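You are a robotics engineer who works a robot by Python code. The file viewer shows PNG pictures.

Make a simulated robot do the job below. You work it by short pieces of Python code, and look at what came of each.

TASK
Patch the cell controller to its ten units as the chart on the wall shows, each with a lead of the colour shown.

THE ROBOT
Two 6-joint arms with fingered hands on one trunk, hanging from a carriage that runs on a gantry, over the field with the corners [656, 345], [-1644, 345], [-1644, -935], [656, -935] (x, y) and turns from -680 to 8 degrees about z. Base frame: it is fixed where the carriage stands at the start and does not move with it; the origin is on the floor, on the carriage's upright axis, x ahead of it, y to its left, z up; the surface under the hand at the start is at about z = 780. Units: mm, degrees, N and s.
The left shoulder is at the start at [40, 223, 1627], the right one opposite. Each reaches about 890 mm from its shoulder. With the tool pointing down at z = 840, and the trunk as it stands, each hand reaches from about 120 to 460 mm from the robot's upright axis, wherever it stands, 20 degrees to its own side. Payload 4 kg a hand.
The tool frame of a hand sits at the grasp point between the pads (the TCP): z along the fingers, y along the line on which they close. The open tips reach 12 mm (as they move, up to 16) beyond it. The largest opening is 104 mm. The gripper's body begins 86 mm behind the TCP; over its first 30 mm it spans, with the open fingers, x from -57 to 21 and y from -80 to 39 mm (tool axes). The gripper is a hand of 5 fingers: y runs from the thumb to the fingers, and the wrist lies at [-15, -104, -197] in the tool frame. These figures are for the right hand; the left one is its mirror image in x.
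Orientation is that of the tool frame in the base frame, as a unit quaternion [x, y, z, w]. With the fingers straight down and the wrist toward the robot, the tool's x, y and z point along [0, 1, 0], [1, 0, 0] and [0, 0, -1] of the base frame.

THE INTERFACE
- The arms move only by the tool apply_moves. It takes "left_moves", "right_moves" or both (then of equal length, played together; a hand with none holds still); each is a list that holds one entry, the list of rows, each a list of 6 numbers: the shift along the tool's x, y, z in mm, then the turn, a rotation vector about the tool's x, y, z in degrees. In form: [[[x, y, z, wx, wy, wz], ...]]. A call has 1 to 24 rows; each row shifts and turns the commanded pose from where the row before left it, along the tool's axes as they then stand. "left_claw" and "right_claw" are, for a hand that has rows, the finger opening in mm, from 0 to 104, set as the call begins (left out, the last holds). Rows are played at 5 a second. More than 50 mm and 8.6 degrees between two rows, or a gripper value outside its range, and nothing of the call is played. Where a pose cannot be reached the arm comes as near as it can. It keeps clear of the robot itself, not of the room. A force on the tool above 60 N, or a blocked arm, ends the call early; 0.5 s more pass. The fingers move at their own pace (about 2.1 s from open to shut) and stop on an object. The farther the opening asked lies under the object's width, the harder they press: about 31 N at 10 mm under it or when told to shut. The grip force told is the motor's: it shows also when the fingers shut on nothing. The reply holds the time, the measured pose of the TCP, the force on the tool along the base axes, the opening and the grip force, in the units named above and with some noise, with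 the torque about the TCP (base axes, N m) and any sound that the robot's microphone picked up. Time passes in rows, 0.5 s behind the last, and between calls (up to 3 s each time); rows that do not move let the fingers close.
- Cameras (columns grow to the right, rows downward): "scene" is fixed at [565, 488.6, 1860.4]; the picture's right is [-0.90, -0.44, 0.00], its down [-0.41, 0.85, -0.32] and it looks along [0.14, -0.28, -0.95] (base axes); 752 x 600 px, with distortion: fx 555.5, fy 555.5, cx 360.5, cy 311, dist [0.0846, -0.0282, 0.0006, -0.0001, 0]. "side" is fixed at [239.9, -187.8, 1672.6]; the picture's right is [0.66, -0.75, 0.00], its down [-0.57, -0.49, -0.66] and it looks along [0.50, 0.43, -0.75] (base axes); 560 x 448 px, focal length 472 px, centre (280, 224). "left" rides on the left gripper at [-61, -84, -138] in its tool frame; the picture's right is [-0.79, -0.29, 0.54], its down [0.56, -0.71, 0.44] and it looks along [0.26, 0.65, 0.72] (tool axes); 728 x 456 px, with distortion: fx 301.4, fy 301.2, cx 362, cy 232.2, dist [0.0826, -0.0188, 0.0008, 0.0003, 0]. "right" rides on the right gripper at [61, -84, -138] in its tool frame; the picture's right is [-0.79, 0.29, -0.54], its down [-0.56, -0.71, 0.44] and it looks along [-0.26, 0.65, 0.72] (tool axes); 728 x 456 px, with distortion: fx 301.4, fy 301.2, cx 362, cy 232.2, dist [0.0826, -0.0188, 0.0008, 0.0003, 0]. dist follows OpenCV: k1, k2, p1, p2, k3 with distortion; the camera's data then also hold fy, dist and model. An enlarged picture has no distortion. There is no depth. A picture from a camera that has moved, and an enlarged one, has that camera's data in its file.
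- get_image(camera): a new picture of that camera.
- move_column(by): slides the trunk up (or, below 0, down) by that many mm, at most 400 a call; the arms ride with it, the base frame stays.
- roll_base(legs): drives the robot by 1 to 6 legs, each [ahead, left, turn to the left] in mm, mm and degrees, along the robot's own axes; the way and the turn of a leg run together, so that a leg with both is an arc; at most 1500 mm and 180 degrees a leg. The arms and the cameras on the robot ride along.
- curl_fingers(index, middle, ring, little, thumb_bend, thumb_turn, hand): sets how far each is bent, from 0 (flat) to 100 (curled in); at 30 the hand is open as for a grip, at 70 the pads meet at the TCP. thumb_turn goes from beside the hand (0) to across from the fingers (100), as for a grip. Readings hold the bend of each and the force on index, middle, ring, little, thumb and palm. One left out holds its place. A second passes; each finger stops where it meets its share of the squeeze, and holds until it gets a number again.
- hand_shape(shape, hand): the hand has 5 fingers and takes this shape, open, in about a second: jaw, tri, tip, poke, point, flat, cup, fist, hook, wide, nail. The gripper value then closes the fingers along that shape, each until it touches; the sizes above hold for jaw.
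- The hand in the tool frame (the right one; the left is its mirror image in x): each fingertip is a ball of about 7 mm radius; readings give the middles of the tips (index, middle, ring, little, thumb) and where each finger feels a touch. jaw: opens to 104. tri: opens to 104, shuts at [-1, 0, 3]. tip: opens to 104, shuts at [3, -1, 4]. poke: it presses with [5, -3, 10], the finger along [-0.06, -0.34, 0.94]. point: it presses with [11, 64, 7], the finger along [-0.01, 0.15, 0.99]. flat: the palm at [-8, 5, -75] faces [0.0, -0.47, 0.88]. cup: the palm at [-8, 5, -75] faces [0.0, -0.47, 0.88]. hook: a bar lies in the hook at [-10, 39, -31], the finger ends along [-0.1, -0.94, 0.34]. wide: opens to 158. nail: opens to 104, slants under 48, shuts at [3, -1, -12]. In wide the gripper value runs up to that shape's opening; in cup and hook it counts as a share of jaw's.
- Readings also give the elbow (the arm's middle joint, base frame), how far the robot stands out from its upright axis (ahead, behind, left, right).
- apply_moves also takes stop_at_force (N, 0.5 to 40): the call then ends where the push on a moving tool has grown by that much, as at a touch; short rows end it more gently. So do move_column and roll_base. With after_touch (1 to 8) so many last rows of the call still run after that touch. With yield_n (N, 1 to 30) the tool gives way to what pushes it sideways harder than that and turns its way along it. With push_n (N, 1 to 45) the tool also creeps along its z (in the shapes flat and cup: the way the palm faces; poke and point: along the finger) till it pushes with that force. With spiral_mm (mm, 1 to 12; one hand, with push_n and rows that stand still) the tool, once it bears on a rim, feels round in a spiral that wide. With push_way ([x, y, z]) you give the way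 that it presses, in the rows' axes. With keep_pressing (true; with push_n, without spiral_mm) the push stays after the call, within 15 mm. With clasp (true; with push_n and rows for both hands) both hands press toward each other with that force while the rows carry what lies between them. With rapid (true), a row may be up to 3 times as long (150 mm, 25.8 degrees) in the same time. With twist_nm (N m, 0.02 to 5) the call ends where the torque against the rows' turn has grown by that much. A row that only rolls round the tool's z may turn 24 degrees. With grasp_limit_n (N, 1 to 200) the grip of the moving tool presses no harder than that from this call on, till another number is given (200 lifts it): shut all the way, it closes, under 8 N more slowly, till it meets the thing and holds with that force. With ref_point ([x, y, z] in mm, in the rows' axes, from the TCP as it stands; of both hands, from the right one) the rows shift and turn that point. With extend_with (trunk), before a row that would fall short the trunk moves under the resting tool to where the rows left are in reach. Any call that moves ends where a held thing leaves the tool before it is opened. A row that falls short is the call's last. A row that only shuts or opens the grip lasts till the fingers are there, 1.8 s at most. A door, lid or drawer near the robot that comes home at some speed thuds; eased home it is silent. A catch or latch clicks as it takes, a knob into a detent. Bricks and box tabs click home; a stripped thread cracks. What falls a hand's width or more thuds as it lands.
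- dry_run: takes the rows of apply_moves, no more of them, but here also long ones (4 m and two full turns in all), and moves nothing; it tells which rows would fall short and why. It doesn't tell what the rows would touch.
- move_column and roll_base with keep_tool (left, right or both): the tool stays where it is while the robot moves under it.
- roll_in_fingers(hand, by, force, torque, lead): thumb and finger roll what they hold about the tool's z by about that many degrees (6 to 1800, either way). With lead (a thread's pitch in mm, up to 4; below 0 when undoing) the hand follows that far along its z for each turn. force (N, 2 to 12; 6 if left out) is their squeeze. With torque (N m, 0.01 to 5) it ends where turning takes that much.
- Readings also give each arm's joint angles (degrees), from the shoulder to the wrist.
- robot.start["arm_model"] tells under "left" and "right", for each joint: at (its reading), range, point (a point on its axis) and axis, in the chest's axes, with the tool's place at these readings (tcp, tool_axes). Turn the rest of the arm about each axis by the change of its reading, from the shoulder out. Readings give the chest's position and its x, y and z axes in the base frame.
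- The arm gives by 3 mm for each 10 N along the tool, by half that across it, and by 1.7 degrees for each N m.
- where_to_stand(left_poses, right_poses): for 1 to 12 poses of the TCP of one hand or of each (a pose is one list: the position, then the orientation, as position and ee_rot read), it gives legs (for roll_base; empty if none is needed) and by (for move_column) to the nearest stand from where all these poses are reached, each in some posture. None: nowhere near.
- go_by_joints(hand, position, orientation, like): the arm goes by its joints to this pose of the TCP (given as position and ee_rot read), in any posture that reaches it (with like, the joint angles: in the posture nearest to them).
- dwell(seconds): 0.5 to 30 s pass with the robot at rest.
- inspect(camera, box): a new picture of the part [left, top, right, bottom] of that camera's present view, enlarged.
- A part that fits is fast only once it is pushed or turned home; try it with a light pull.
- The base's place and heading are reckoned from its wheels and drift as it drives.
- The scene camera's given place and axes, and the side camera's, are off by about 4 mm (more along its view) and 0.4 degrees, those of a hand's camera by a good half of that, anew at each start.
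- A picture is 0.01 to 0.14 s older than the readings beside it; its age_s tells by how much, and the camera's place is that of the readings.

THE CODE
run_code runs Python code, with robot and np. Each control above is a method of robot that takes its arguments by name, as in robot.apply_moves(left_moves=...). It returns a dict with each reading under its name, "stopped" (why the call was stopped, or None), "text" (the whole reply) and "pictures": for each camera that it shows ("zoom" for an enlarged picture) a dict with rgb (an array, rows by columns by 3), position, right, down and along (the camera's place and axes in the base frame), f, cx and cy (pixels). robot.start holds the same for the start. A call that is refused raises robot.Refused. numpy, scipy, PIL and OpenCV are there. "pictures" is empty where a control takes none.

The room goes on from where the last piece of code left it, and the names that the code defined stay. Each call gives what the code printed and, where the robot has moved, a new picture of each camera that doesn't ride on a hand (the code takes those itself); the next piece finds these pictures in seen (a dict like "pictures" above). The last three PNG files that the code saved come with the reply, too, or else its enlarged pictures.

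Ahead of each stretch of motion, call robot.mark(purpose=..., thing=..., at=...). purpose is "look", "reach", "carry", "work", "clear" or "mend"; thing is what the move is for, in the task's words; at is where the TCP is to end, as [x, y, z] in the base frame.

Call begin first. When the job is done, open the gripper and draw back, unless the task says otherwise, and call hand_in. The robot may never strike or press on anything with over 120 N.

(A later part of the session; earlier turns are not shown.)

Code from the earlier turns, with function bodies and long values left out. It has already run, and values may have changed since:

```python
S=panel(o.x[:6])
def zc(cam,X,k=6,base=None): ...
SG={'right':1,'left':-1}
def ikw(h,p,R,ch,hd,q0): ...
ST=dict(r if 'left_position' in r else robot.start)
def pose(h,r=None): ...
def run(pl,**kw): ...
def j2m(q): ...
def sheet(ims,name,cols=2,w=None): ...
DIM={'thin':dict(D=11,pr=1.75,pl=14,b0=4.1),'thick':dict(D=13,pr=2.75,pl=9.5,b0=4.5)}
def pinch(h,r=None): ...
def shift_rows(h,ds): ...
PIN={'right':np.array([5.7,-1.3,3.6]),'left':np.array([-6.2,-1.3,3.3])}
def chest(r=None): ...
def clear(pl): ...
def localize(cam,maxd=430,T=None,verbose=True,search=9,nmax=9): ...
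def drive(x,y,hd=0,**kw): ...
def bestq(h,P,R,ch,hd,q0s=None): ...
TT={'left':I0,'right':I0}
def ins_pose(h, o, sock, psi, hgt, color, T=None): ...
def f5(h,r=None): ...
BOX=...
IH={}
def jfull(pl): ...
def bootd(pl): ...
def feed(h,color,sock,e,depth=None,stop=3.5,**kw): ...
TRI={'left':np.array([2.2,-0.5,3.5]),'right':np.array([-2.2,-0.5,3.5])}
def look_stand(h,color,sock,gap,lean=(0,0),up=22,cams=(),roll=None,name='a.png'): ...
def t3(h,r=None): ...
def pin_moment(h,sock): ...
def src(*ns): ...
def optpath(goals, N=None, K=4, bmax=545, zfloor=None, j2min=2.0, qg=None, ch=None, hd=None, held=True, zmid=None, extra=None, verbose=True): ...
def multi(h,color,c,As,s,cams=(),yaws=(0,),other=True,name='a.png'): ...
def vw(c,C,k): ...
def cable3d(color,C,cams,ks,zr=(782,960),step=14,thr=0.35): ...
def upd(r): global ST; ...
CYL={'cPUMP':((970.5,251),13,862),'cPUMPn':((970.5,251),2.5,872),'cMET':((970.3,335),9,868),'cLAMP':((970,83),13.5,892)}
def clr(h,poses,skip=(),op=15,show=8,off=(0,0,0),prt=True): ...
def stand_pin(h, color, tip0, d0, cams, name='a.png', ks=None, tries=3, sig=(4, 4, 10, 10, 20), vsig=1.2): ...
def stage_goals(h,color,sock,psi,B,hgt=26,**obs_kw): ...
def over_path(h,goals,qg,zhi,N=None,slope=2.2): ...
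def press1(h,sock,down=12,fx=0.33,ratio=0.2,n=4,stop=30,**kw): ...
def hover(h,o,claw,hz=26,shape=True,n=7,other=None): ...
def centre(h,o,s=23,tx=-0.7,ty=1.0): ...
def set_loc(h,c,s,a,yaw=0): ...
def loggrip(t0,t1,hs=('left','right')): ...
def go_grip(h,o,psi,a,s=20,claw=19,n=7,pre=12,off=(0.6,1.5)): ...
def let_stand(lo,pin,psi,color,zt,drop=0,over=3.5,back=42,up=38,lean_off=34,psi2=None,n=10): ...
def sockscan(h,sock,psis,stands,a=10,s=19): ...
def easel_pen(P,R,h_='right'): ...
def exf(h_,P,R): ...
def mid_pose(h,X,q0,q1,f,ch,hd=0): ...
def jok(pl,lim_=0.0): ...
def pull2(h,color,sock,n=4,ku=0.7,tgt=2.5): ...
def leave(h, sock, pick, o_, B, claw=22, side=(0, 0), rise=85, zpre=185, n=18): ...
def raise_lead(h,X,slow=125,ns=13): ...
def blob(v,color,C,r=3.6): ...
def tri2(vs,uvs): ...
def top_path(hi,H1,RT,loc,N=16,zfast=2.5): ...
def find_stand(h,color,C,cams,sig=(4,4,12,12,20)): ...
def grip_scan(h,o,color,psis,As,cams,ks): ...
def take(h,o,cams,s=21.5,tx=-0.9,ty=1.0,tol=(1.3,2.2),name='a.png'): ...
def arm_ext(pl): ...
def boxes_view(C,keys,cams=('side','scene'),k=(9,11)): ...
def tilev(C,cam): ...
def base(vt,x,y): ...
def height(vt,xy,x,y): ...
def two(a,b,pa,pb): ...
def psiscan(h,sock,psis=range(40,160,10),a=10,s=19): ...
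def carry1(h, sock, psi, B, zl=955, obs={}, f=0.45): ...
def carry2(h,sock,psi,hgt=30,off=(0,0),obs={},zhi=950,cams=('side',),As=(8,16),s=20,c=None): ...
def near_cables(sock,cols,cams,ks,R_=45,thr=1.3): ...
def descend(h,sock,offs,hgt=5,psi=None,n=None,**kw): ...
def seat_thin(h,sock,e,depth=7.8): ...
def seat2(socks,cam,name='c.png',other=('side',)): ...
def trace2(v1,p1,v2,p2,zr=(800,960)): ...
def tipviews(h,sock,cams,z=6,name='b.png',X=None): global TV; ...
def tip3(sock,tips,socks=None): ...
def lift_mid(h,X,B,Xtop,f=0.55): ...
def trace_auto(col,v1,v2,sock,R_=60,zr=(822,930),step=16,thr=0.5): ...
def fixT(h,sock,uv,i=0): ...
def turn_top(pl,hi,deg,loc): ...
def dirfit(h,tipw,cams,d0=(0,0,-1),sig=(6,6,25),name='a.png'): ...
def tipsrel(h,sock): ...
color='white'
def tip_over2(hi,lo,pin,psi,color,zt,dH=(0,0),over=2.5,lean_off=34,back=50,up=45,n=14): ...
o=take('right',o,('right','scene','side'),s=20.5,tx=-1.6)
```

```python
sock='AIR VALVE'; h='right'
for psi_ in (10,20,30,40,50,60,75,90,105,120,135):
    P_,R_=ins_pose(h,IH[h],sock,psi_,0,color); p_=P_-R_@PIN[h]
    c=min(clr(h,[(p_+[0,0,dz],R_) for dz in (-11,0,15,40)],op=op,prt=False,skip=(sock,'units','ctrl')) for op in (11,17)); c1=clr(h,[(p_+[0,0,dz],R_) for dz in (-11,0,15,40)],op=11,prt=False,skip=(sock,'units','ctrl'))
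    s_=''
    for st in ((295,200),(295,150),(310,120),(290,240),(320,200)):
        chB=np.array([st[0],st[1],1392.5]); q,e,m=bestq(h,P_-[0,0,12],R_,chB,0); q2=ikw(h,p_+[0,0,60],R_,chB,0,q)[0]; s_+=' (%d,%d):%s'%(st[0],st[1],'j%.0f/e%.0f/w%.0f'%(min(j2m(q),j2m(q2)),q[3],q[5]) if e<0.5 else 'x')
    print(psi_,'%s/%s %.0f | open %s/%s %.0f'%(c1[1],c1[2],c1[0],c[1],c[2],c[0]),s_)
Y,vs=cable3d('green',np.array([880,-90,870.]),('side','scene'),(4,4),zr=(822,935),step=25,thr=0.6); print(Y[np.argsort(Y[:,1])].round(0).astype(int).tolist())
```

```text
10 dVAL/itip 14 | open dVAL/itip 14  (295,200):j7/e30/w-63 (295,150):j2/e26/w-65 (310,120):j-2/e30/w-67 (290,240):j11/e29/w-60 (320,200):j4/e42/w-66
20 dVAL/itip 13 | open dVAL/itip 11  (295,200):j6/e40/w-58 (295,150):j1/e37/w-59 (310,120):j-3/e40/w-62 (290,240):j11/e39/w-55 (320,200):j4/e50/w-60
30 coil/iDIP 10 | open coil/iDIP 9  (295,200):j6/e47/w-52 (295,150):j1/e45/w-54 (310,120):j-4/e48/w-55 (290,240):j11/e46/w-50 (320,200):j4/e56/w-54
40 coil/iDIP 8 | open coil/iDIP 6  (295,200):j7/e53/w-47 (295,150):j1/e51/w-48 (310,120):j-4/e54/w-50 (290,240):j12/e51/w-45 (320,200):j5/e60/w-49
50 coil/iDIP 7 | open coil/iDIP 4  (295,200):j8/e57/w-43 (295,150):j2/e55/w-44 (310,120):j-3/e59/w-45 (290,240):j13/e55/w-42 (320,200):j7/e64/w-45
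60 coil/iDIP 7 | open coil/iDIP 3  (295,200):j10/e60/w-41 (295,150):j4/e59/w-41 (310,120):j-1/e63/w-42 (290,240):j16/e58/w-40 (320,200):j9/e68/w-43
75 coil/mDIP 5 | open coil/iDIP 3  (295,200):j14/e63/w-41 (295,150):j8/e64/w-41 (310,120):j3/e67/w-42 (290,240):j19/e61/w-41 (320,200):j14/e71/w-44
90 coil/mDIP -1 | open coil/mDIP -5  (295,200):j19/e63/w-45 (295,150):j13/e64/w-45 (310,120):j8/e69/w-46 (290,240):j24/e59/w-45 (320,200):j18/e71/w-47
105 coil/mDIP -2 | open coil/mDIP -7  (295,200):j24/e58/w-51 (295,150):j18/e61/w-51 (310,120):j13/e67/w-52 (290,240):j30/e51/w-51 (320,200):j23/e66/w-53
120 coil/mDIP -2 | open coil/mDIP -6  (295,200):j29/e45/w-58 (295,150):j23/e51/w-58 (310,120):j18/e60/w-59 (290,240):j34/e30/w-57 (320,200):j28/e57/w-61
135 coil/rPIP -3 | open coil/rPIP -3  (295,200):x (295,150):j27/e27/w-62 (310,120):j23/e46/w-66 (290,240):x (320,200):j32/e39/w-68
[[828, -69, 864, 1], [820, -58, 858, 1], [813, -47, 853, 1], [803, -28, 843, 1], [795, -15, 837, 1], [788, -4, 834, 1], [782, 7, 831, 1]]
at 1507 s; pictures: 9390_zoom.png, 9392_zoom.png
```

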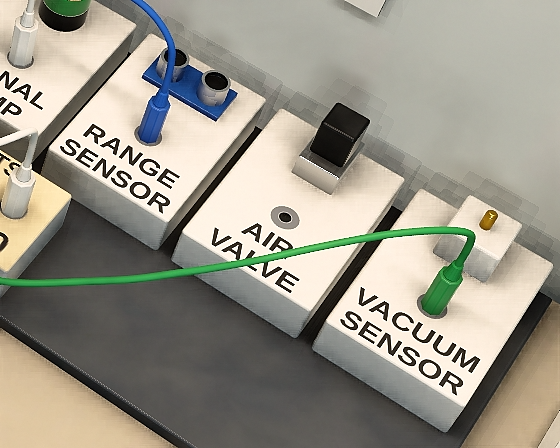

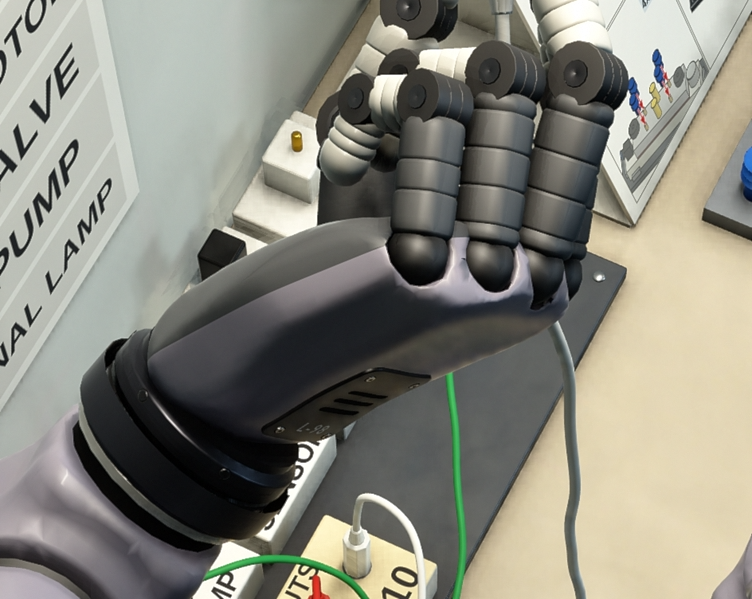

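```python
def carry1p(h,sock,psi,B,zl=955,obs={},f=0.45,w=0.4,fq=0.5):
    oh='right' if h=='left' else 'left'; G,QG,chB=stage_goals(h,color,sock,psi,B,hgt=30,**obs); ch,hd=chest(); dB=chB-ch
    P0_=pinch(h); q0=np.array(ST[h+'_joint angles']); X=P0_*(1-w)+(G[h][0]-dB)*w; X[2]=zl; X[1]=ch[1]-SG[h]*max(-SG[h]*(X[1]-ch[1]),95)
    g1,q1=mid_pose(h,X,q0,QG[h],fq,ch); Xo=np.array([ch[0]+485,X[1]-SG[oh]*170,1255.]); g2,q2=mid_pose(oh,Xo,np.array(ST[oh+'_joint angles']),QG[oh],f,ch)
    def exf(h_,P,R): return np.array([max(min(zl-5,810+np.linalg.norm((P-P0_)[:2])*3)-P[2],0)/3]) if h_==h else np.zeros(1)
    pl=optpath({h:g1,oh:g2},qg={h:q1,oh:q2},zmid={h:700,oh:1240},extra=exf,K=5); jfull(pl); clear(pl); mx=bootd(pl); print('  after drive',(g1[0]+dB).round(0),(g2[0]+dB).round(0))
    for k in pl: clr(k,pl[k],op=12,show=30); clr(k,pl[k][-1:],op=12,show=60,off=dB); print(k,[(p+R@PIN[k]).round(0).astype(int).tolist() for p,R in pl[k]][::3])
    return pl,G,QG,mx
psi=38; B=(297,205)
pl,G,QG,mx=carry1p('right',sock,psi,B,zl=965,obs=dict(zmin=985)); print(jok(pl),mx)
```

```text
right AIR VALVE [927. -80. 884.] [ 23  -5  62 -39 -55  70] e0 j7 seated [ 24  -5  51 -43 -47  78] e0 j9
observer left [ 11.  -8.  89.  86. -70. -76.] pinch [ 801.  147. 1020.] cam [ 698.  287. 1024.] wrist [ 770.  316. 1034.] uv [468. 403.] dist 470 pin dir [ 0.69 -0.52 -0.5 ] cost 3.8
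  left 9 rows; end q [  22.   11.  116.  108.  -82. -115.] j2 margin 8.4 err 0.0 min|q6| 82 max joint step 7 row max 24 mm 5.1 deg
  right 9 rows; end q [  1.  -9. 110.  14. -63.  11.] j2 margin 2.8 err 0.0 min|q6| 63 max joint step 9 row max 38 mm 7.3 deg
  left lowest 1168 lowest over panel 1209 max x 836 y 93..498
  right lowest 821 lowest over panel 9999 max x 765 y -85..175
  hands apart 215; pinch distance max 549
  boot to boot [524, 471, 420, 374, 338, 325, 328, 339, 347]
  after drive [815.  69. 965.] [ 782.  239. 1255.]
   left clear: >30
   left clear: >60
left [[736, 102, 1369], [717, 154, 1323], [697, 205, 1278]]
   right clear: >30
   right clear: >60
right [[650, 156, 831], [672, 126, 939], [704, 83, 976]]
True 523.7736254640812
at 1507 s; pictures: none, as the robot has not moved
```

```python
robot.mark(purpose='carry',thing='white plug to the air valve',at=[float(v) for v in G['right'][0]])
r=run(pl); f5('left'); f5('right')
if not r['stopped']: r=drive(*B); f5('left'); f5('right')
print(chest())
G,QG,chB=stage_goals('right',color,sock,psi,chest()[0][:2],hgt=30,zmin=985)
G['right']=(G['right'][0]+[-4,0,0],G['right'][1])
pl=over_path('right',G,QG,975); jfull(pl); clear(pl); clr('right',pl['right'],op=11,show=25); clr('left',pl['left'],op=11,show=35); mx=bootd(pl); print(jok(pl))
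for k in pl: print(k,[(p+R@PIN[k]).round(0).astype(int).tolist() for p,R in pl[k]][::2])
```

```text
left t 1508.8 w 6.9 ff [2.4, 6.1, 0.1, 0.0, 6.9, 0.0] F [0.4, 0.2, 0.6] grip pt [ 687.8  231.8 1263.3] []
  right t 1508.8 w 7.2 ff [3.7, 4.0, 0.0, 0.0, 7.1, 0.0] F [-0.2, -1.2, 0.2] grip pt [722.4  52.3 961.1] []
  left t 1510.2 w 6.9 ff [2.4, 6.0, 0.1, 0.0, 7.0, 0.0] F [0.1, 0.3, -0.3] grip pt [ 780.5  240.  1262.7] []
  right t 1510.2 w 7.2 ff [3.8, 4.1, 0.1, 0.1, 7.1, 0.1] F [0.2, 0.0, 0.5] grip pt [815.1  60.4 961.3] []
(array([ 295.8,  204.5, 1391.8]), 0.034377463582554155)
right AIR VALVE [927. -80. 884.] [ 23  -5  62 -39 -55  70] e0 j7 seated [ 24  -5  51 -43 -47  78] e0 j9
observer left [ 11.  -8.  89.  86. -70. -76.] pinch [ 801.  146. 1020.] cam [ 698.  286. 1024.] wrist [ 770.  316. 1034.] uv [468. 403.] dist 470 pin dir [ 0.69 -0.52 -0.5 ] cost 3.8
  left 12 rows; end q [ 11.  -8.  89.  86. -70. -76.] j2 margin 2.8 err 0.0 min|q6| 70 max joint step 4 row max 24 mm 7.1 deg
  right 12 rows; end q [ 22.  -5.  64. -39. -56.  69.] j2 margin 3.4 err 0.0 min|q6| 56 max joint step 8 row max 25 mm 4.8 deg
  left lowest 986 lowest over panel 989 max x 856 y 133..503
  right lowest 877 lowest over panel 877 max x 946 y -147..68
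  hands apart 117; pinch distance max 338
   right clear: >25
   left clear: >35
  boot to boot [338, 322, 310, 302, 297, 295, 296, 298, 301, 302, 302, 302]
True
left [[780, 235, 1244], [784, 219, 1201], [788, 202, 1158], [792, 185, 1116], [796, 168, 1073], [800, 151, 1030]]
right [[821, 58, 971], [846, 24, 987], [870, -8, 991], [892, -37, 979], [909, -60, 943], [921, -76, 896]]
at 1510 s; pictures: scene, side
```

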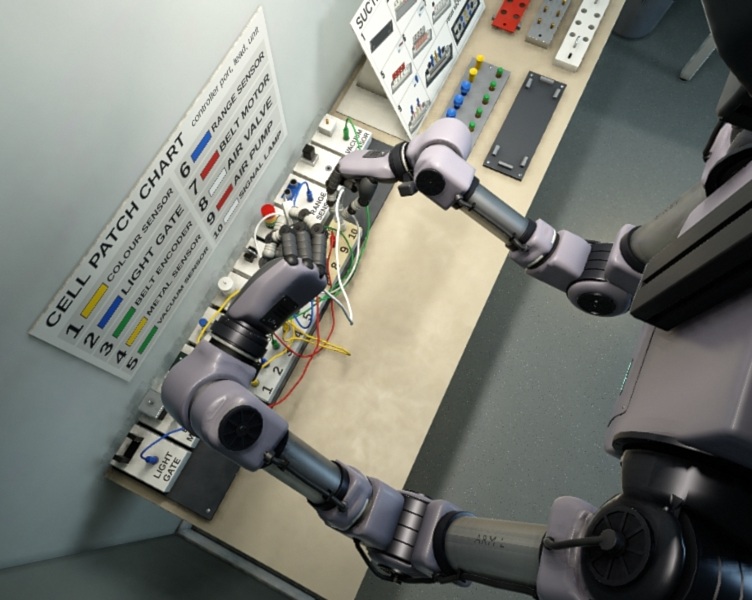

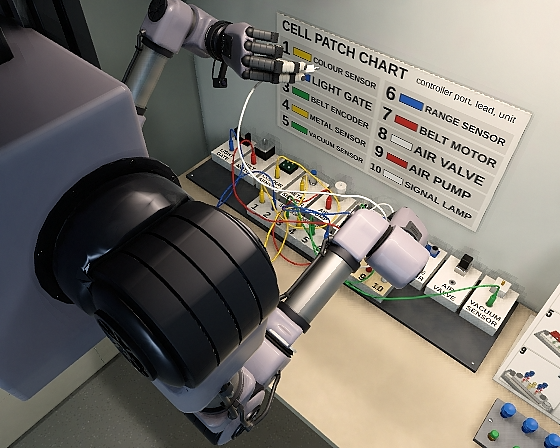

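```python
r=run(pl); f5('left'); f5('right')
for h_ in SG: TT[h_]=localize(h_,T=TT[h_],maxd=600) or TT[h_]
h='right'; O,A=IH[h]['loc']; c=O-A[:,0]*(O[2]-3.5)/A[2,0]; o=multi(h,color,c,(8,16),20,cams=('side','scene'),yaws=(-5,5)); o['T']=TT[h]; print('tip - socket',o['tip']-S[sock])
C=S[sock]+[0,0,40]; sheet([vw('right',C,2),vw('left',C,4),zc('side',C,4),zc('scene',C,4)],'b.png',2)
```

```text
left t 1514.0 w 6.9 ff [2.3, 6.1, 0.1, 0.1, 6.9, 0.0] F [-1.1, -0.1, -0.1] grip pt [ 809.3  148.5 1020.3] []
  right t 1514.0 w 7.1 ff [4.3, 4.1, 0.0, 0.0, 6.9, 0.0] F [-0.5, -0.2, 0.4] grip pt [918.6 -85.  881.1] []
right 4 marks, residual med 0.05 max 0.06 panel-odom at pinch [ 0.45 -1.5   0.27] rot [-0.02 -0.04  0.06]
left 6 marks, residual med 0.02 max 0.06 panel-odom at pinch [0.07 0.5  0.24] rot [0.03 0.12 0.  ]
right x [-0.06  0.93 -2.48  5.44 -1.38  3.21 -0.08  0.3   0.24] sd [0.58 0.45 0.2  1.72 0.31 0.64 0.25 0.41 0.57] [(78, 119), (66, 133), (18, 52), (9, 48)] 
   tip [923.05 -86.04 852.36] dir [ 0.04  0.   -1.  ] tilt 2.2 in tool: O [-3.13 -0.06 23.58] d [-0.16 -0.07  0.98]
   a=9 yaw -4 tips behind front [21.9 18.2 19. ] tips off axis [  5.8 -10.5  -0.8]
tip - socket [ 0.31 -1.19 30.18]
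at 1514 s; pictures: scene, side, a.png, b.png
```

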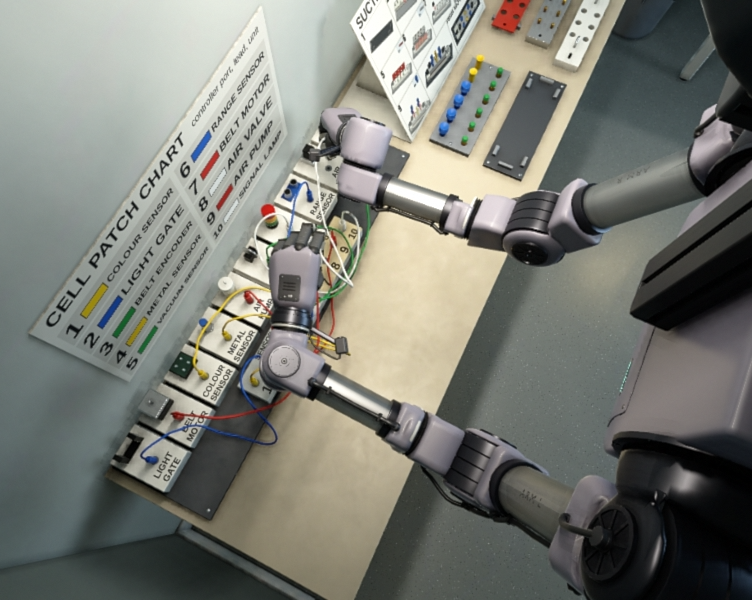

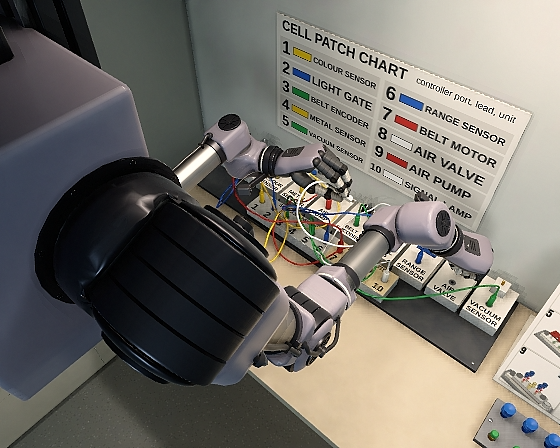

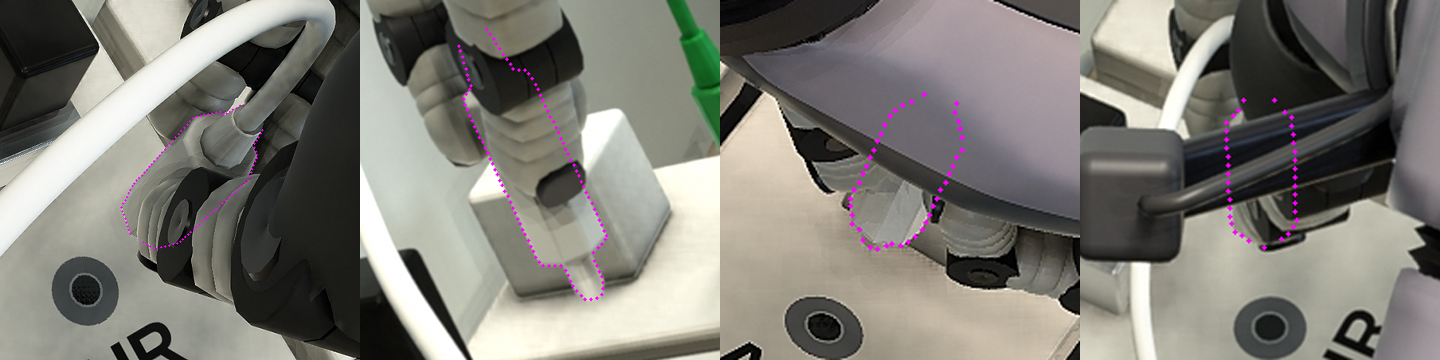

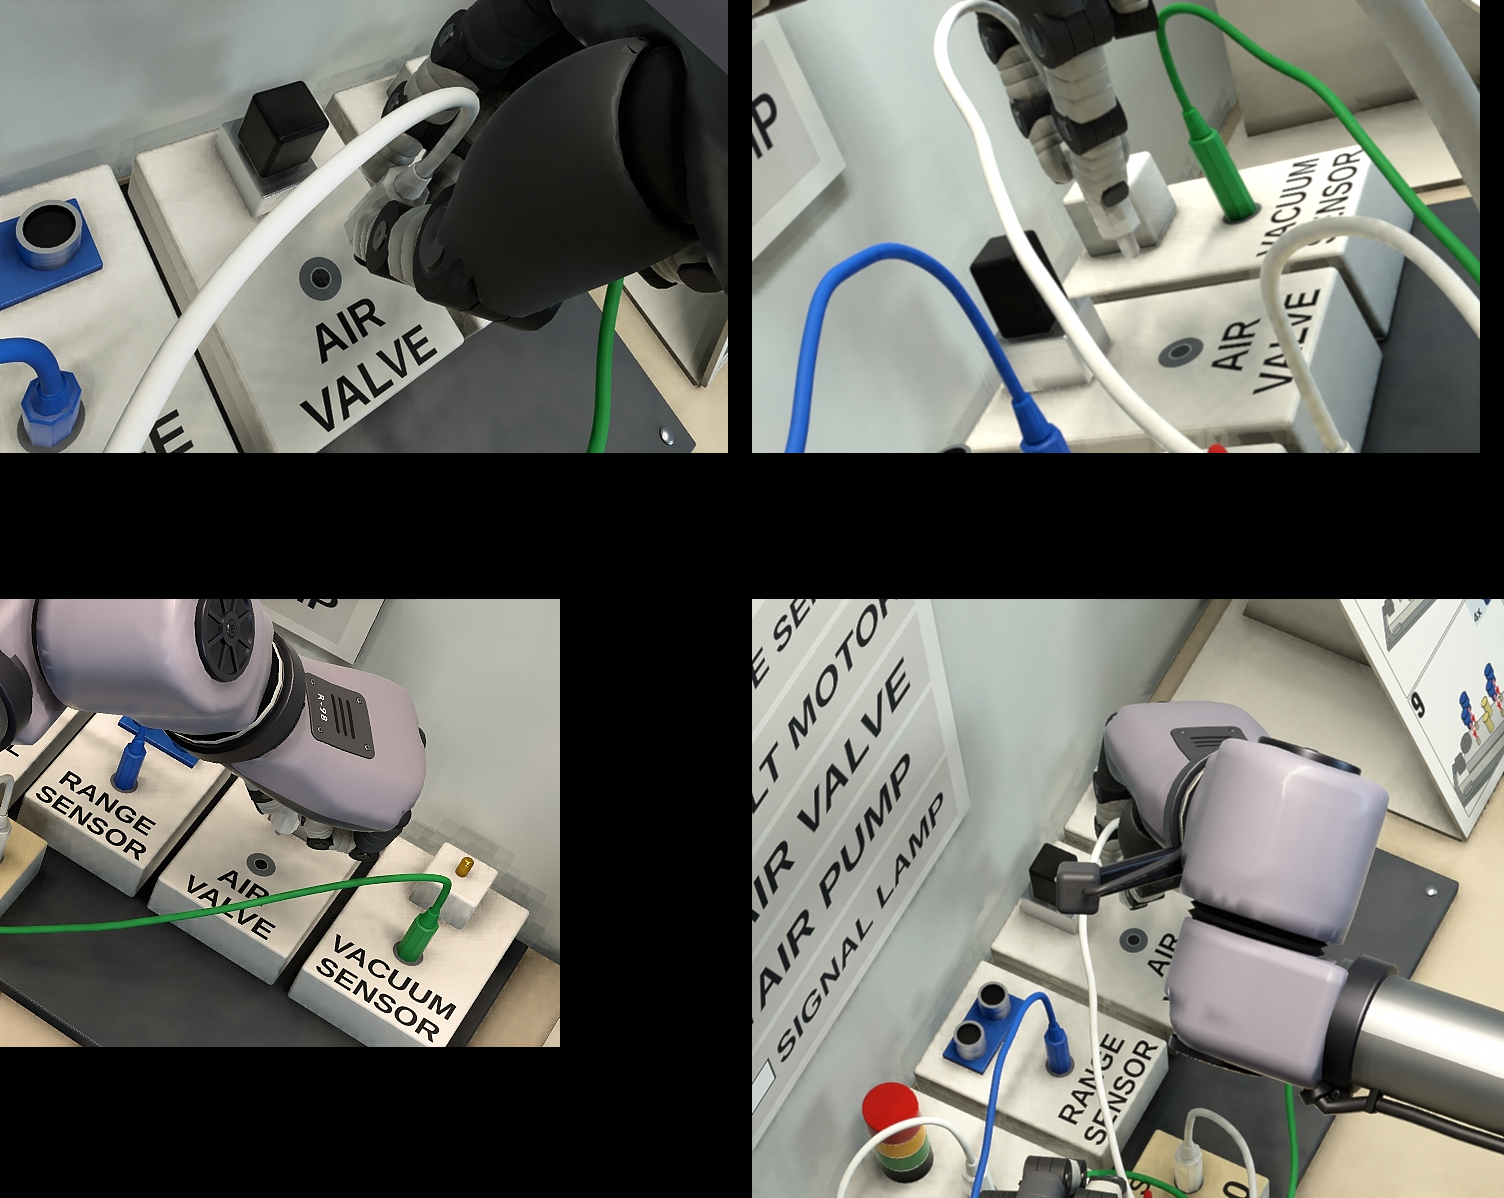

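```python
robot.mark(purpose='carry',thing='white plug to the air valve',at=[float(v) for v in pose(h)[0]-[0,0,24]])
e=descend(h,sock,[],hgt=6,n=5,side=True)
tipviews(h,sock,('right','left','side','scene'),X=IH[h]['tip']+[0,0,2.5]); print(DIM)
```

```text
right 5 rows; end q [ 24.  -5.  56. -40. -53.  72.] j2 margin 7.3 err 0.0 min|q6| 53 max joint step 2 row max 6 mm 0.5 deg
   right clear: >8
  right t 1515.5 w 7.1 ff [4.2, 4.0, 0.0, 0.0, 6.8, 0.0] F [-0.2, -0.3, -0.4] grip pt [918.5 -84.1 857.3] []
   tracking [-0.8 -0.7 -0. ]
right 3 marks, residual med 0.02 max 0.03 panel-odom at pinch [ 0.08 -2.77 -0.33] rot [-0.01 -0.04  0.08]
left 6 marks, residual med 0.07 max 0.14 panel-odom at pinch [-0.73  1.04  1.05] rot [0.13 0.11 0.06]
right x [-0.32 -1.15 -0.45 -0.68  0.7  -0.82  0.03  0.24  0.43] sd [0.47 0.34 0.11 1.63 0.19 0.43 0.26 0.34 0.47] [(72, 120), (65, 139), (16, 52)] 
   tip [921.38 -84.68 828.29] dir [ 0.    0.02 -1.  ] tilt 1.3 in tool: O [-2.29 -1.37 23.31] d [-0.15 -0.08  0.99]
   pinch 20.1 behind the front; axis - pinch (base) [-1.13 -1.8  -0.05]
   tip - socket [-1.35  0.17  6.11]
{'thin': {'D': 11, 'pr': 1.75, 'pl': 14, 'b0': 4.1}, 'thick': {'D': 13, 'pr': 2.75, 'pl': 9.5, 'b0': 4.5}}
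at 1516 s; pictures: scene, side, a.png, b.png
```

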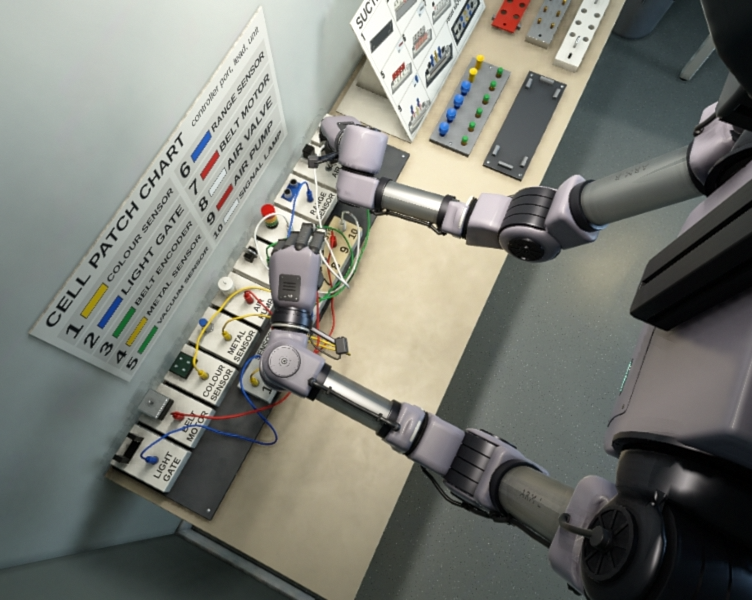

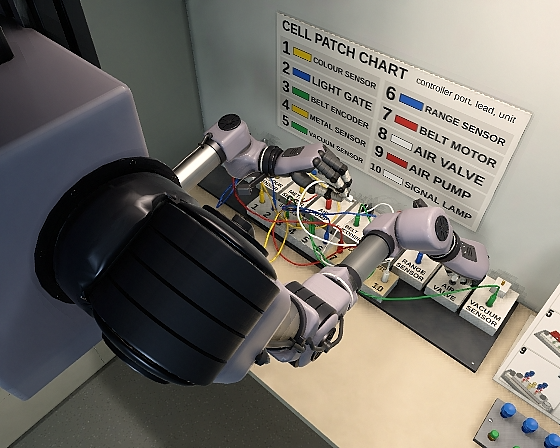

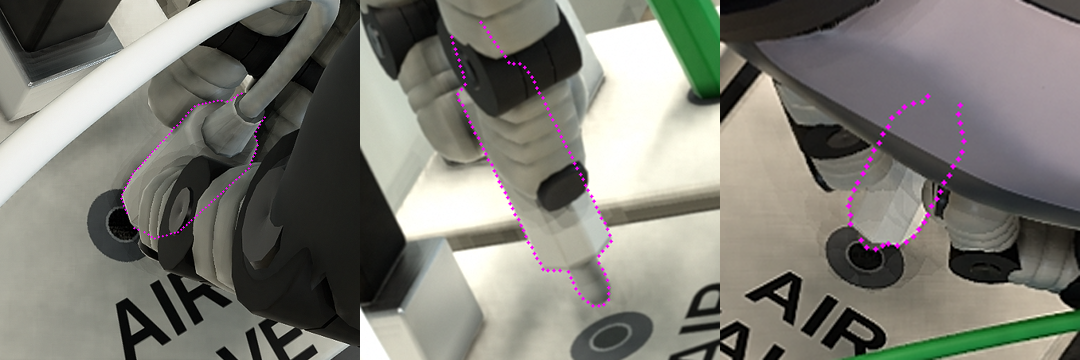

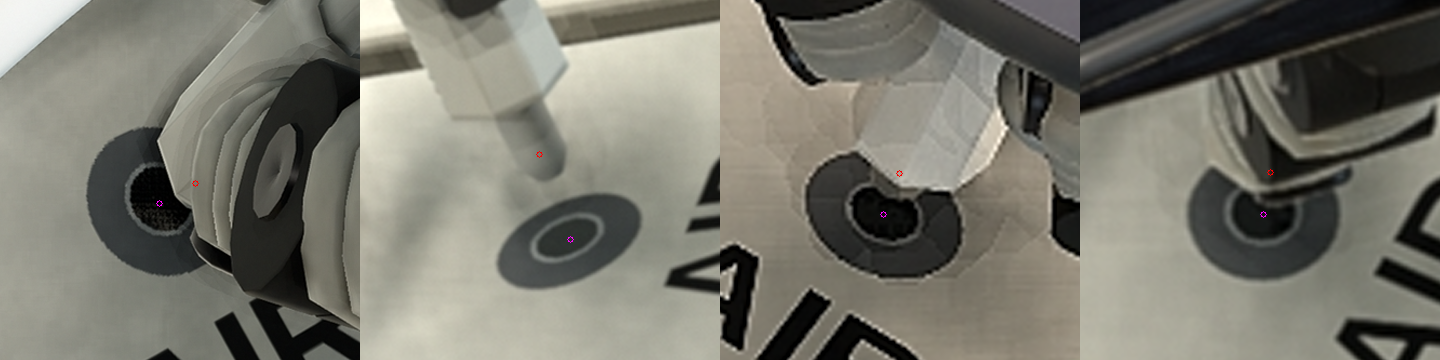

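```python
e1=tip3(sock,[None,(539,155),(905,171),(1272,181)],[None,(568,238),(883,213),(1263,214)])-[0,0,0.75]
e2=tip3(sock,[None,(539,155),(905,171),None],[None,(568,238),(883,213),None])-[0,0,0.75]; print(e1,e2,e)
```

```text
ball centre - socket [-1.34  0.09  8.23] res px [-0.  1. -6.  3. -2. -7.]
ball centre - socket [-0.96 -0.29  8.22] res px [-3. -1. -1.  3.]
[-1.34  0.09  5.48] [-0.96 -0.29  5.47] [-1.35  0.17  6.11]
at 1516 s; pictures: none, as the robot has not moved
```

```python
e=np.array([-1.15,-0.05,5.7])
e=feed(h,color,sock,e,depth=5,stop=3,side=True); print(e)
tipviews(h,sock,('right','left','side','scene'))
```

```text
right t 1517.3 w 7.8 ff 2.5 3.2 F [-0.5, 0.1, 1.6] tips [[6.1, 10.2, 3.6], [2.2, -13.0, 4.2]]  I off(up-side,axial) [3.1 1.5] T off(up-side,axial) [1.4 0.5] pinch [926.3 -78.2 848.1]  
   moved [  2.2   0.4 -10.3]
right 3 marks, residual med 0.03 max 0.04 panel-odom at pinch [-0.44 -0.52 -0.81] rot [ 0.02 -0.03  0.12]
left 4 marks, residual med 0.06 max 0.15 panel-odom at pinch [-0.66  0.53  0.76] rot [0.13 0.09 0.07]
right x [-1.86  0.52  0.49  2.63 -2.17 -0.2   0.31 -0.46  0.44] sd [0.53 0.4  0.13 2.02 0.22 0.67 0.28 0.38 0.52] [(62, 122), (37, 140), (18, 53)] 
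   tip [922.39 -83.93 819.37] dir [-0.03  0.01 -1.  ] tilt 1.7 in tool: O [-3.17 -0.85 21.32] d [-0.19 -0.09  0.98]
   pinch 18.4 behind the front; axis - pinch (base) [-1.78 -4.1   0.03]
   tip - socket [-0.34  0.92 -2.82]
[-0.34  0.92 -2.82]
at 1517 s; pictures: scene, side, a.png, b.png
```

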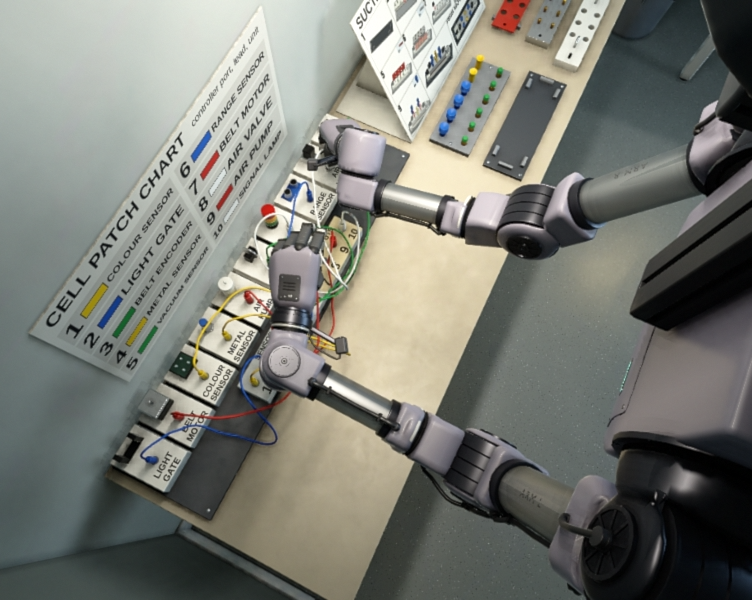

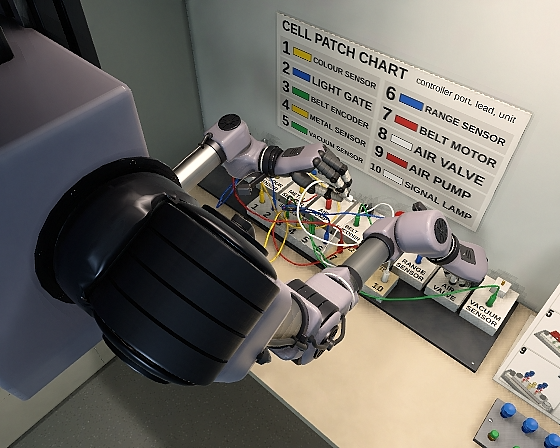

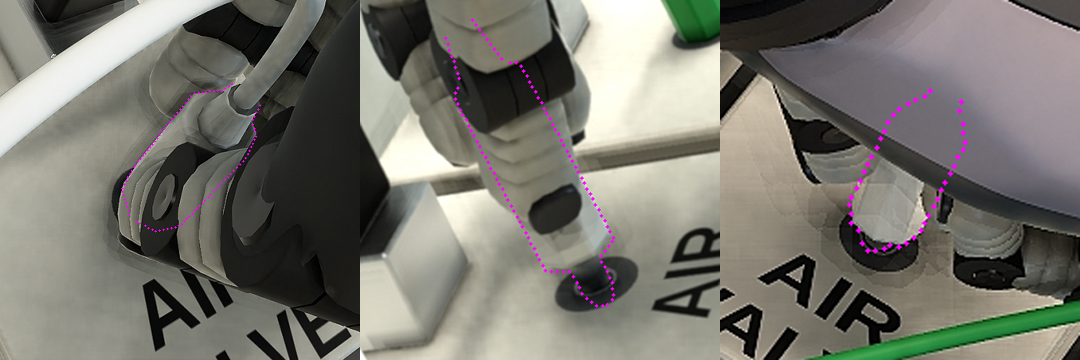

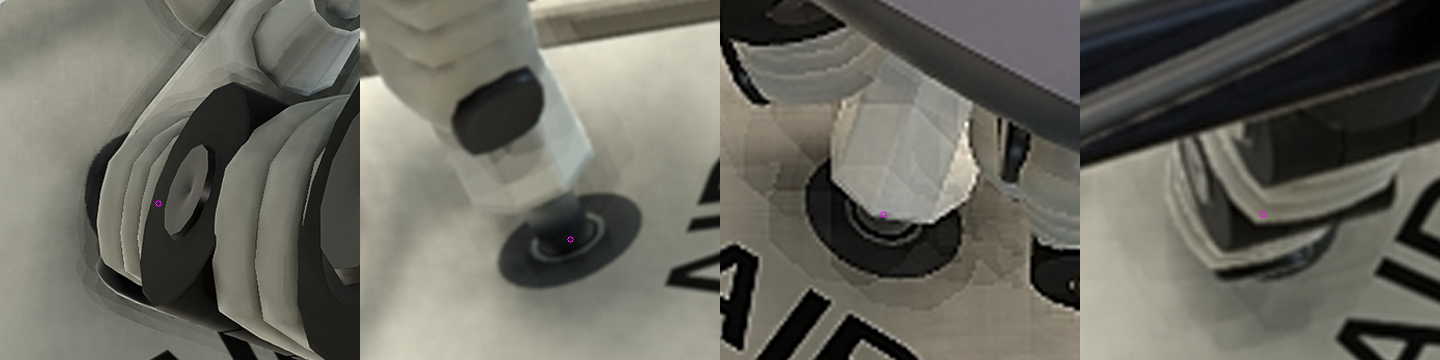

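```python
robot.mark(purpose='work',thing='press white plug home in AIR VALVE',at=[float(v) for v in pose(h)[0]-[0,0,7]])
f5(h); t3(h)
r=upd(robot.curl_fingers(hand=h,index=71,middle=71.5,thumb_bend=71.1,thumb_turn=100)); f5(h); t3(h); print(pin_moment(h,sock))
oo=look_stand(h,color,sock,6.5,cams=('side',)); tipsrel(h,sock)
```

```text
right t 1517.3 w 7.8 ff [2.5, 1.8, 0.0, 0.1, 3.2, 0.1] F [-0.5, 0.1, 1.6] grip pt [920.7 -83.7 847. ] []
   tips [[6.1, 10.2, 3.6], [-10.2, 8.8, 4.3], [2.2, -13.0, 4.2]] touch [[2.7, 6.2, 3.4], [-5.6, 5.2, 6.6], [0.7, -6.5, 4.2]] tq [0.0, 0.02, 0.01]
  right t 1518.2 w 4.8 ff [12.3, 12.3, 0.1, 0.1, 22.1, 0.0] F [-0.3, 0.1, 1.7] grip pt [920.3 -83.6 846.8] []
   tips [[6.0, 6.9, 4.3], [-10.2, 9.0, 4.2], [-3.7, -10.2, 3.5]] touch [[3.4, 2.8, 2.6], [-6.1, 4.4, 7.6], [-2.6, -6.4, 3.6]] tq [-0.03, 0.02, 0.0]
(array([-29.95,  10.  ]), array([-0.37, -1.09,  0.  ]))
   AIR VALVE gap 6.2 lean (x,y) [-0.7 -0.1] roll -57 sd [0.36 0.5  0.71] [(15, 118), (32, 137), (17, 51)]
   plug axis - grip centre [ 2.5 -0.6  4.5] in tool [ 2.3  2.4 -4. ]
   tips - socket [[8.1, 0.1, 24.8], [-3.0, -11.6, 22.3], [-10.0, 7.4, 22.9]]
at 1518 s; pictures: scene, side, a.png
```

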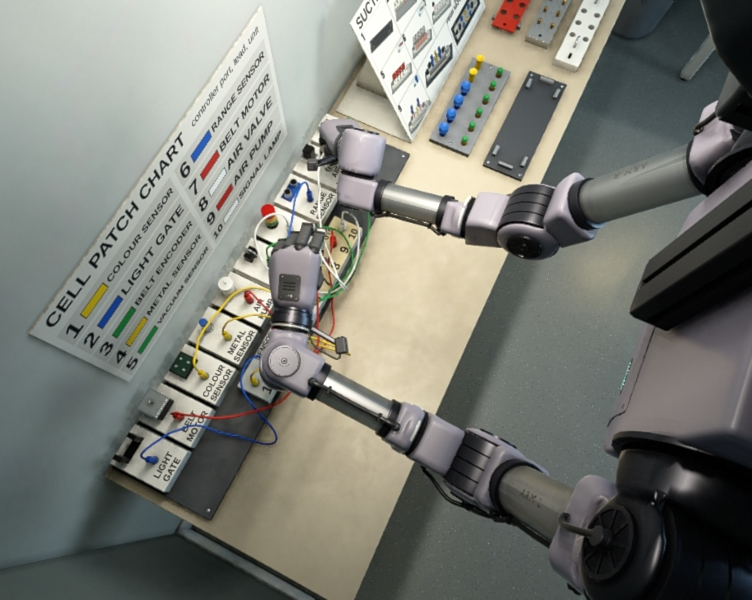

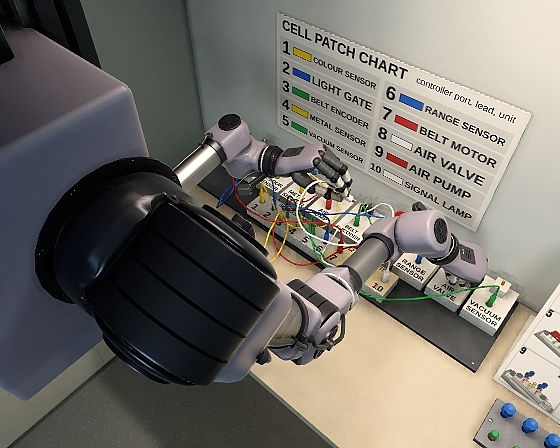

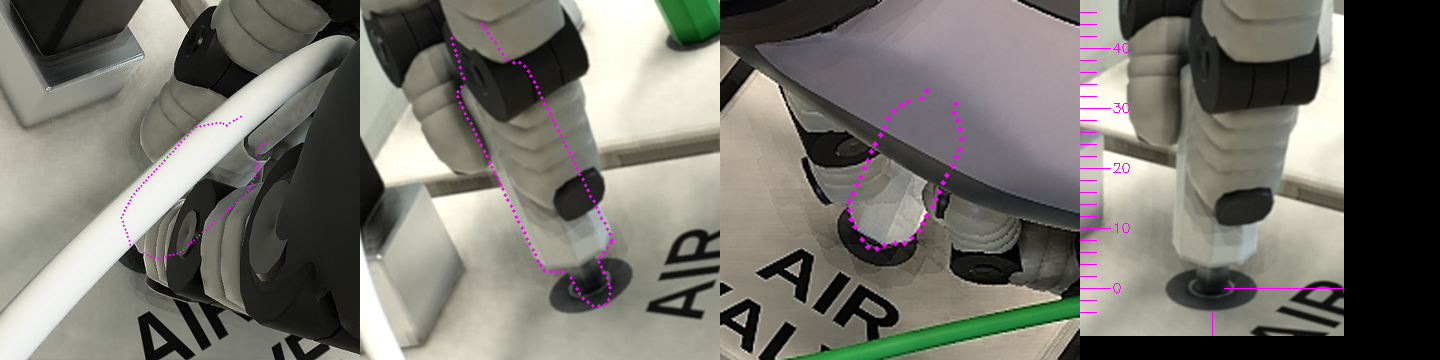

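```python
g0=pose(h)[0]+pose(h)[1]@TRI[h]
sn=press1(h,sock,7.5,fx=0.18,ratio=0.15,n=4); print(sn,(pose(h)[0]+pose(h)[1]@TRI[h]-g0).round(1))
oo=look_stand(h,color,sock,0 if sn else 4,cams=('side',)); tipsrel(h,sock)
```

```text
right t 1519.5 w 6.9 ff [11.8, 25.0, 0.1, 0.1, 0.0, 0.0] F [-1.7, 1.6, 8.7] grip pt [920.  -80.2 843.3] []
   tips [[6.9, 14.8, 6.8], [-9.8, -2.4, -1.9], [-0.3, -6.2, 3.4]] touch [[3.1, 10.2, 4.7], [-5.3, 0.2, 2.6], None] tq [0.04, -0.04, -0.02]
   side [3.2 0.6 0. ]
False [-0.3  3.4 -3.5]
   AIR VALVE gap 4.6 lean (x,y) [ 5.4 -1.5] roll -58 sd [0.35 0.28 0.55] [(68, 131), (55, 143), (12, 55)]
   plug axis - grip centre [ 6.  -5.2  5.5] in tool [ 2.3  8.2 -4.6]
   tips - socket [[13.9, -1.7, 20.4], [-11.1, 1.0, 24.9], [-5.2, 10.2, 21.0]]
at 1520 s; pictures: scene, side, a.png
```

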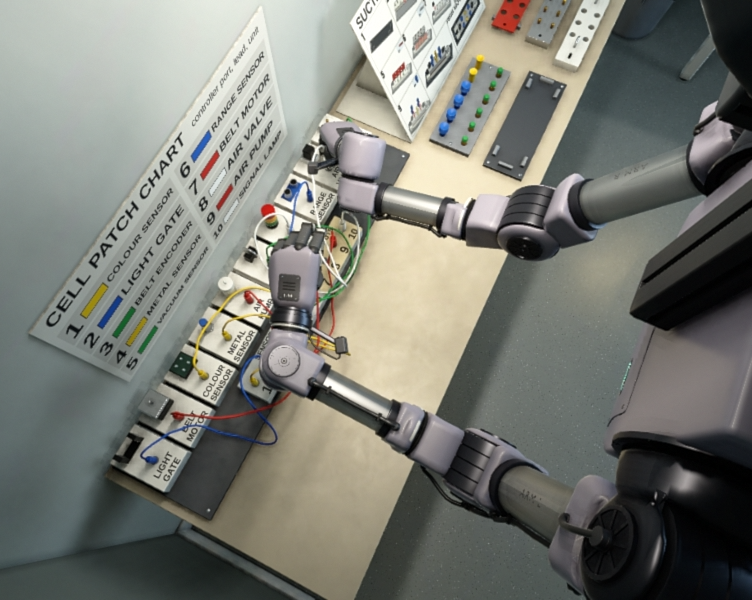

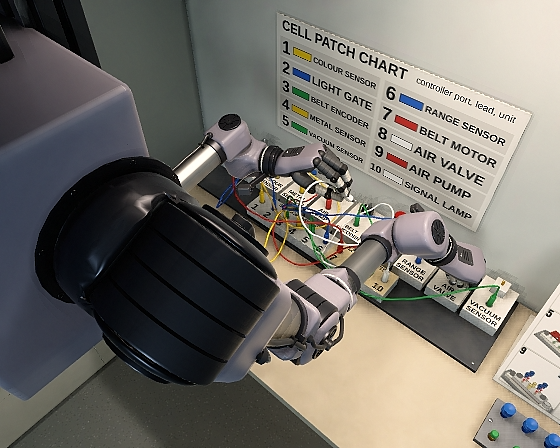

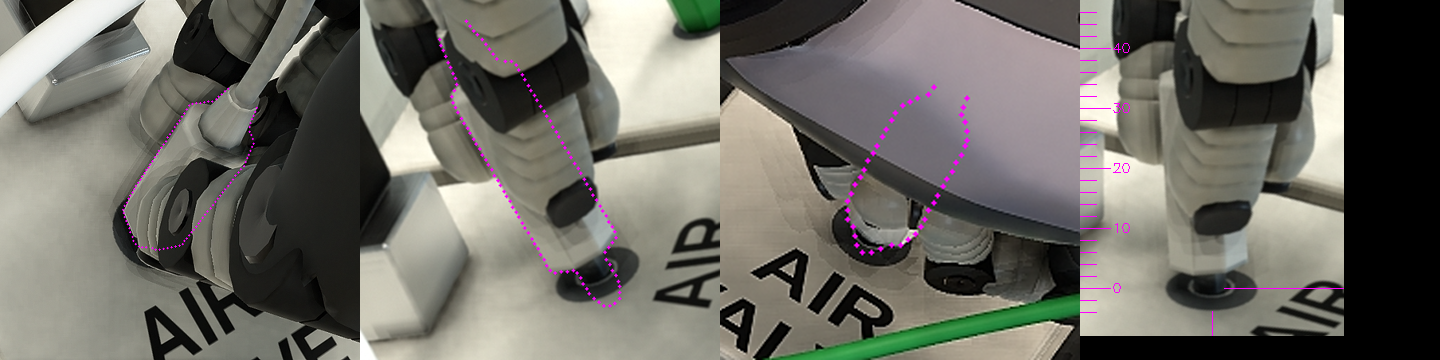

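```python
g0=pose(h)[0]+pose(h)[1]@TRI[h]
r=upd(robot.apply_moves(right_moves=shift_rows(h,[[-1.8,0,-0.8],[-1.4,-0.2,-1.6],[-0.8,-0.3,-1.8],[-0.5,-0.3,-1.8]]),stop_at_force=20)); f5(h); t3(h); sn='snap' in r['text']; print(pin_moment(h,sock),sn,(pose(h)[0]+pose(h)[1]@TRI[h]-g0).round(1))
oo=look_stand(h,color,sock,0 if sn else 3,cams=('side',)); tipsrel(h,sock)
```

```text
right t 1520.9 w 6.9 ff [7.6, 2.4, 0.0, 0.0, 4.2, 0.1] F [4.3, -0.9, 4.4] grip pt [917.5 -82.5 838.5] []
   tips [[5.6, 10.9, 6.0], [-9.3, 10.6, 5.0], [-0.3, -9.6, 3.7]] touch [[3.6, 7.9, 6.7], [-6.3, 7.0, 5.3], [0.0, -3.8, 4.1]] tq [-0.03, -0.02, 0.04]
(array([ 4.97, 88.32]), array([-4.62,  0.26,  0.  ])) False [-2.5 -2.3 -4.8]
   AIR VALVE gap 6.1 lean (x,y) [ 6.1 -3.3] roll -66 sd [0.41 0.52 0.85] [(14, 138), (18, 145), (0, 58)]
   plug axis - grip centre [ 9.  -3.9 11.7] in tool [  6.5   9.5 -10.1]
   tips - socket [[7.8, -1.7, 15.9], [-4.0, -10.8, 14.3], [-9.8, 10.5, 15.7]]
at 1521 s; pictures: scene, side, a.png
```

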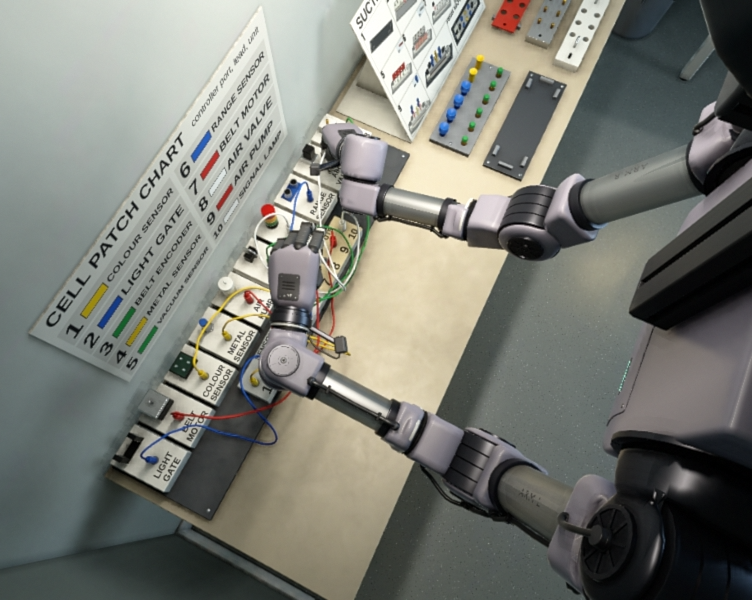

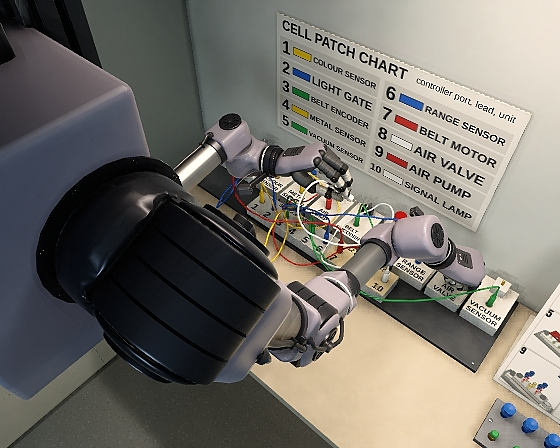

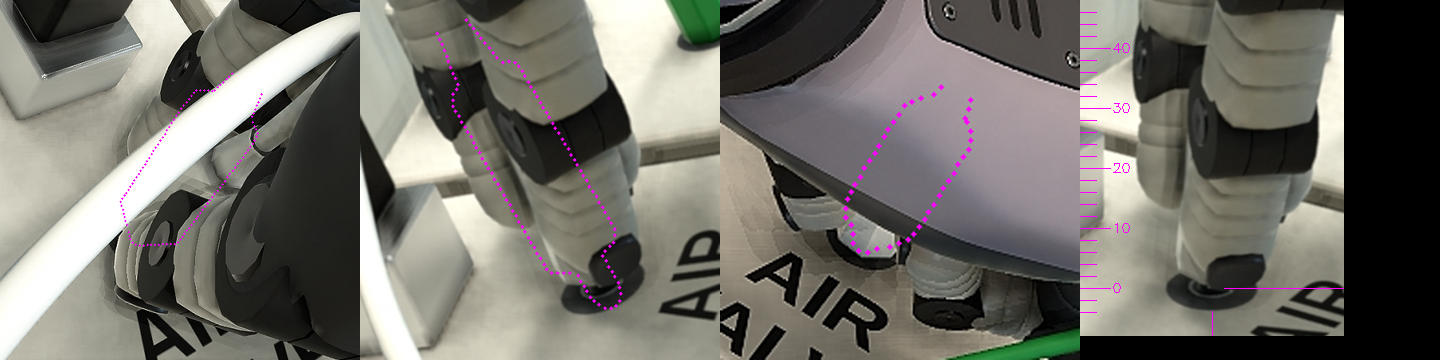

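```python
tipviews(h,sock,('right','left','side','scene'),z=6)
sheet([vw('right',S[sock]+[0,0,15],4),vw('left',S[sock]+[0,0,15],6)],'a.png',2)
```

```text
at 1521 s; pictures: b.png, a.png
```

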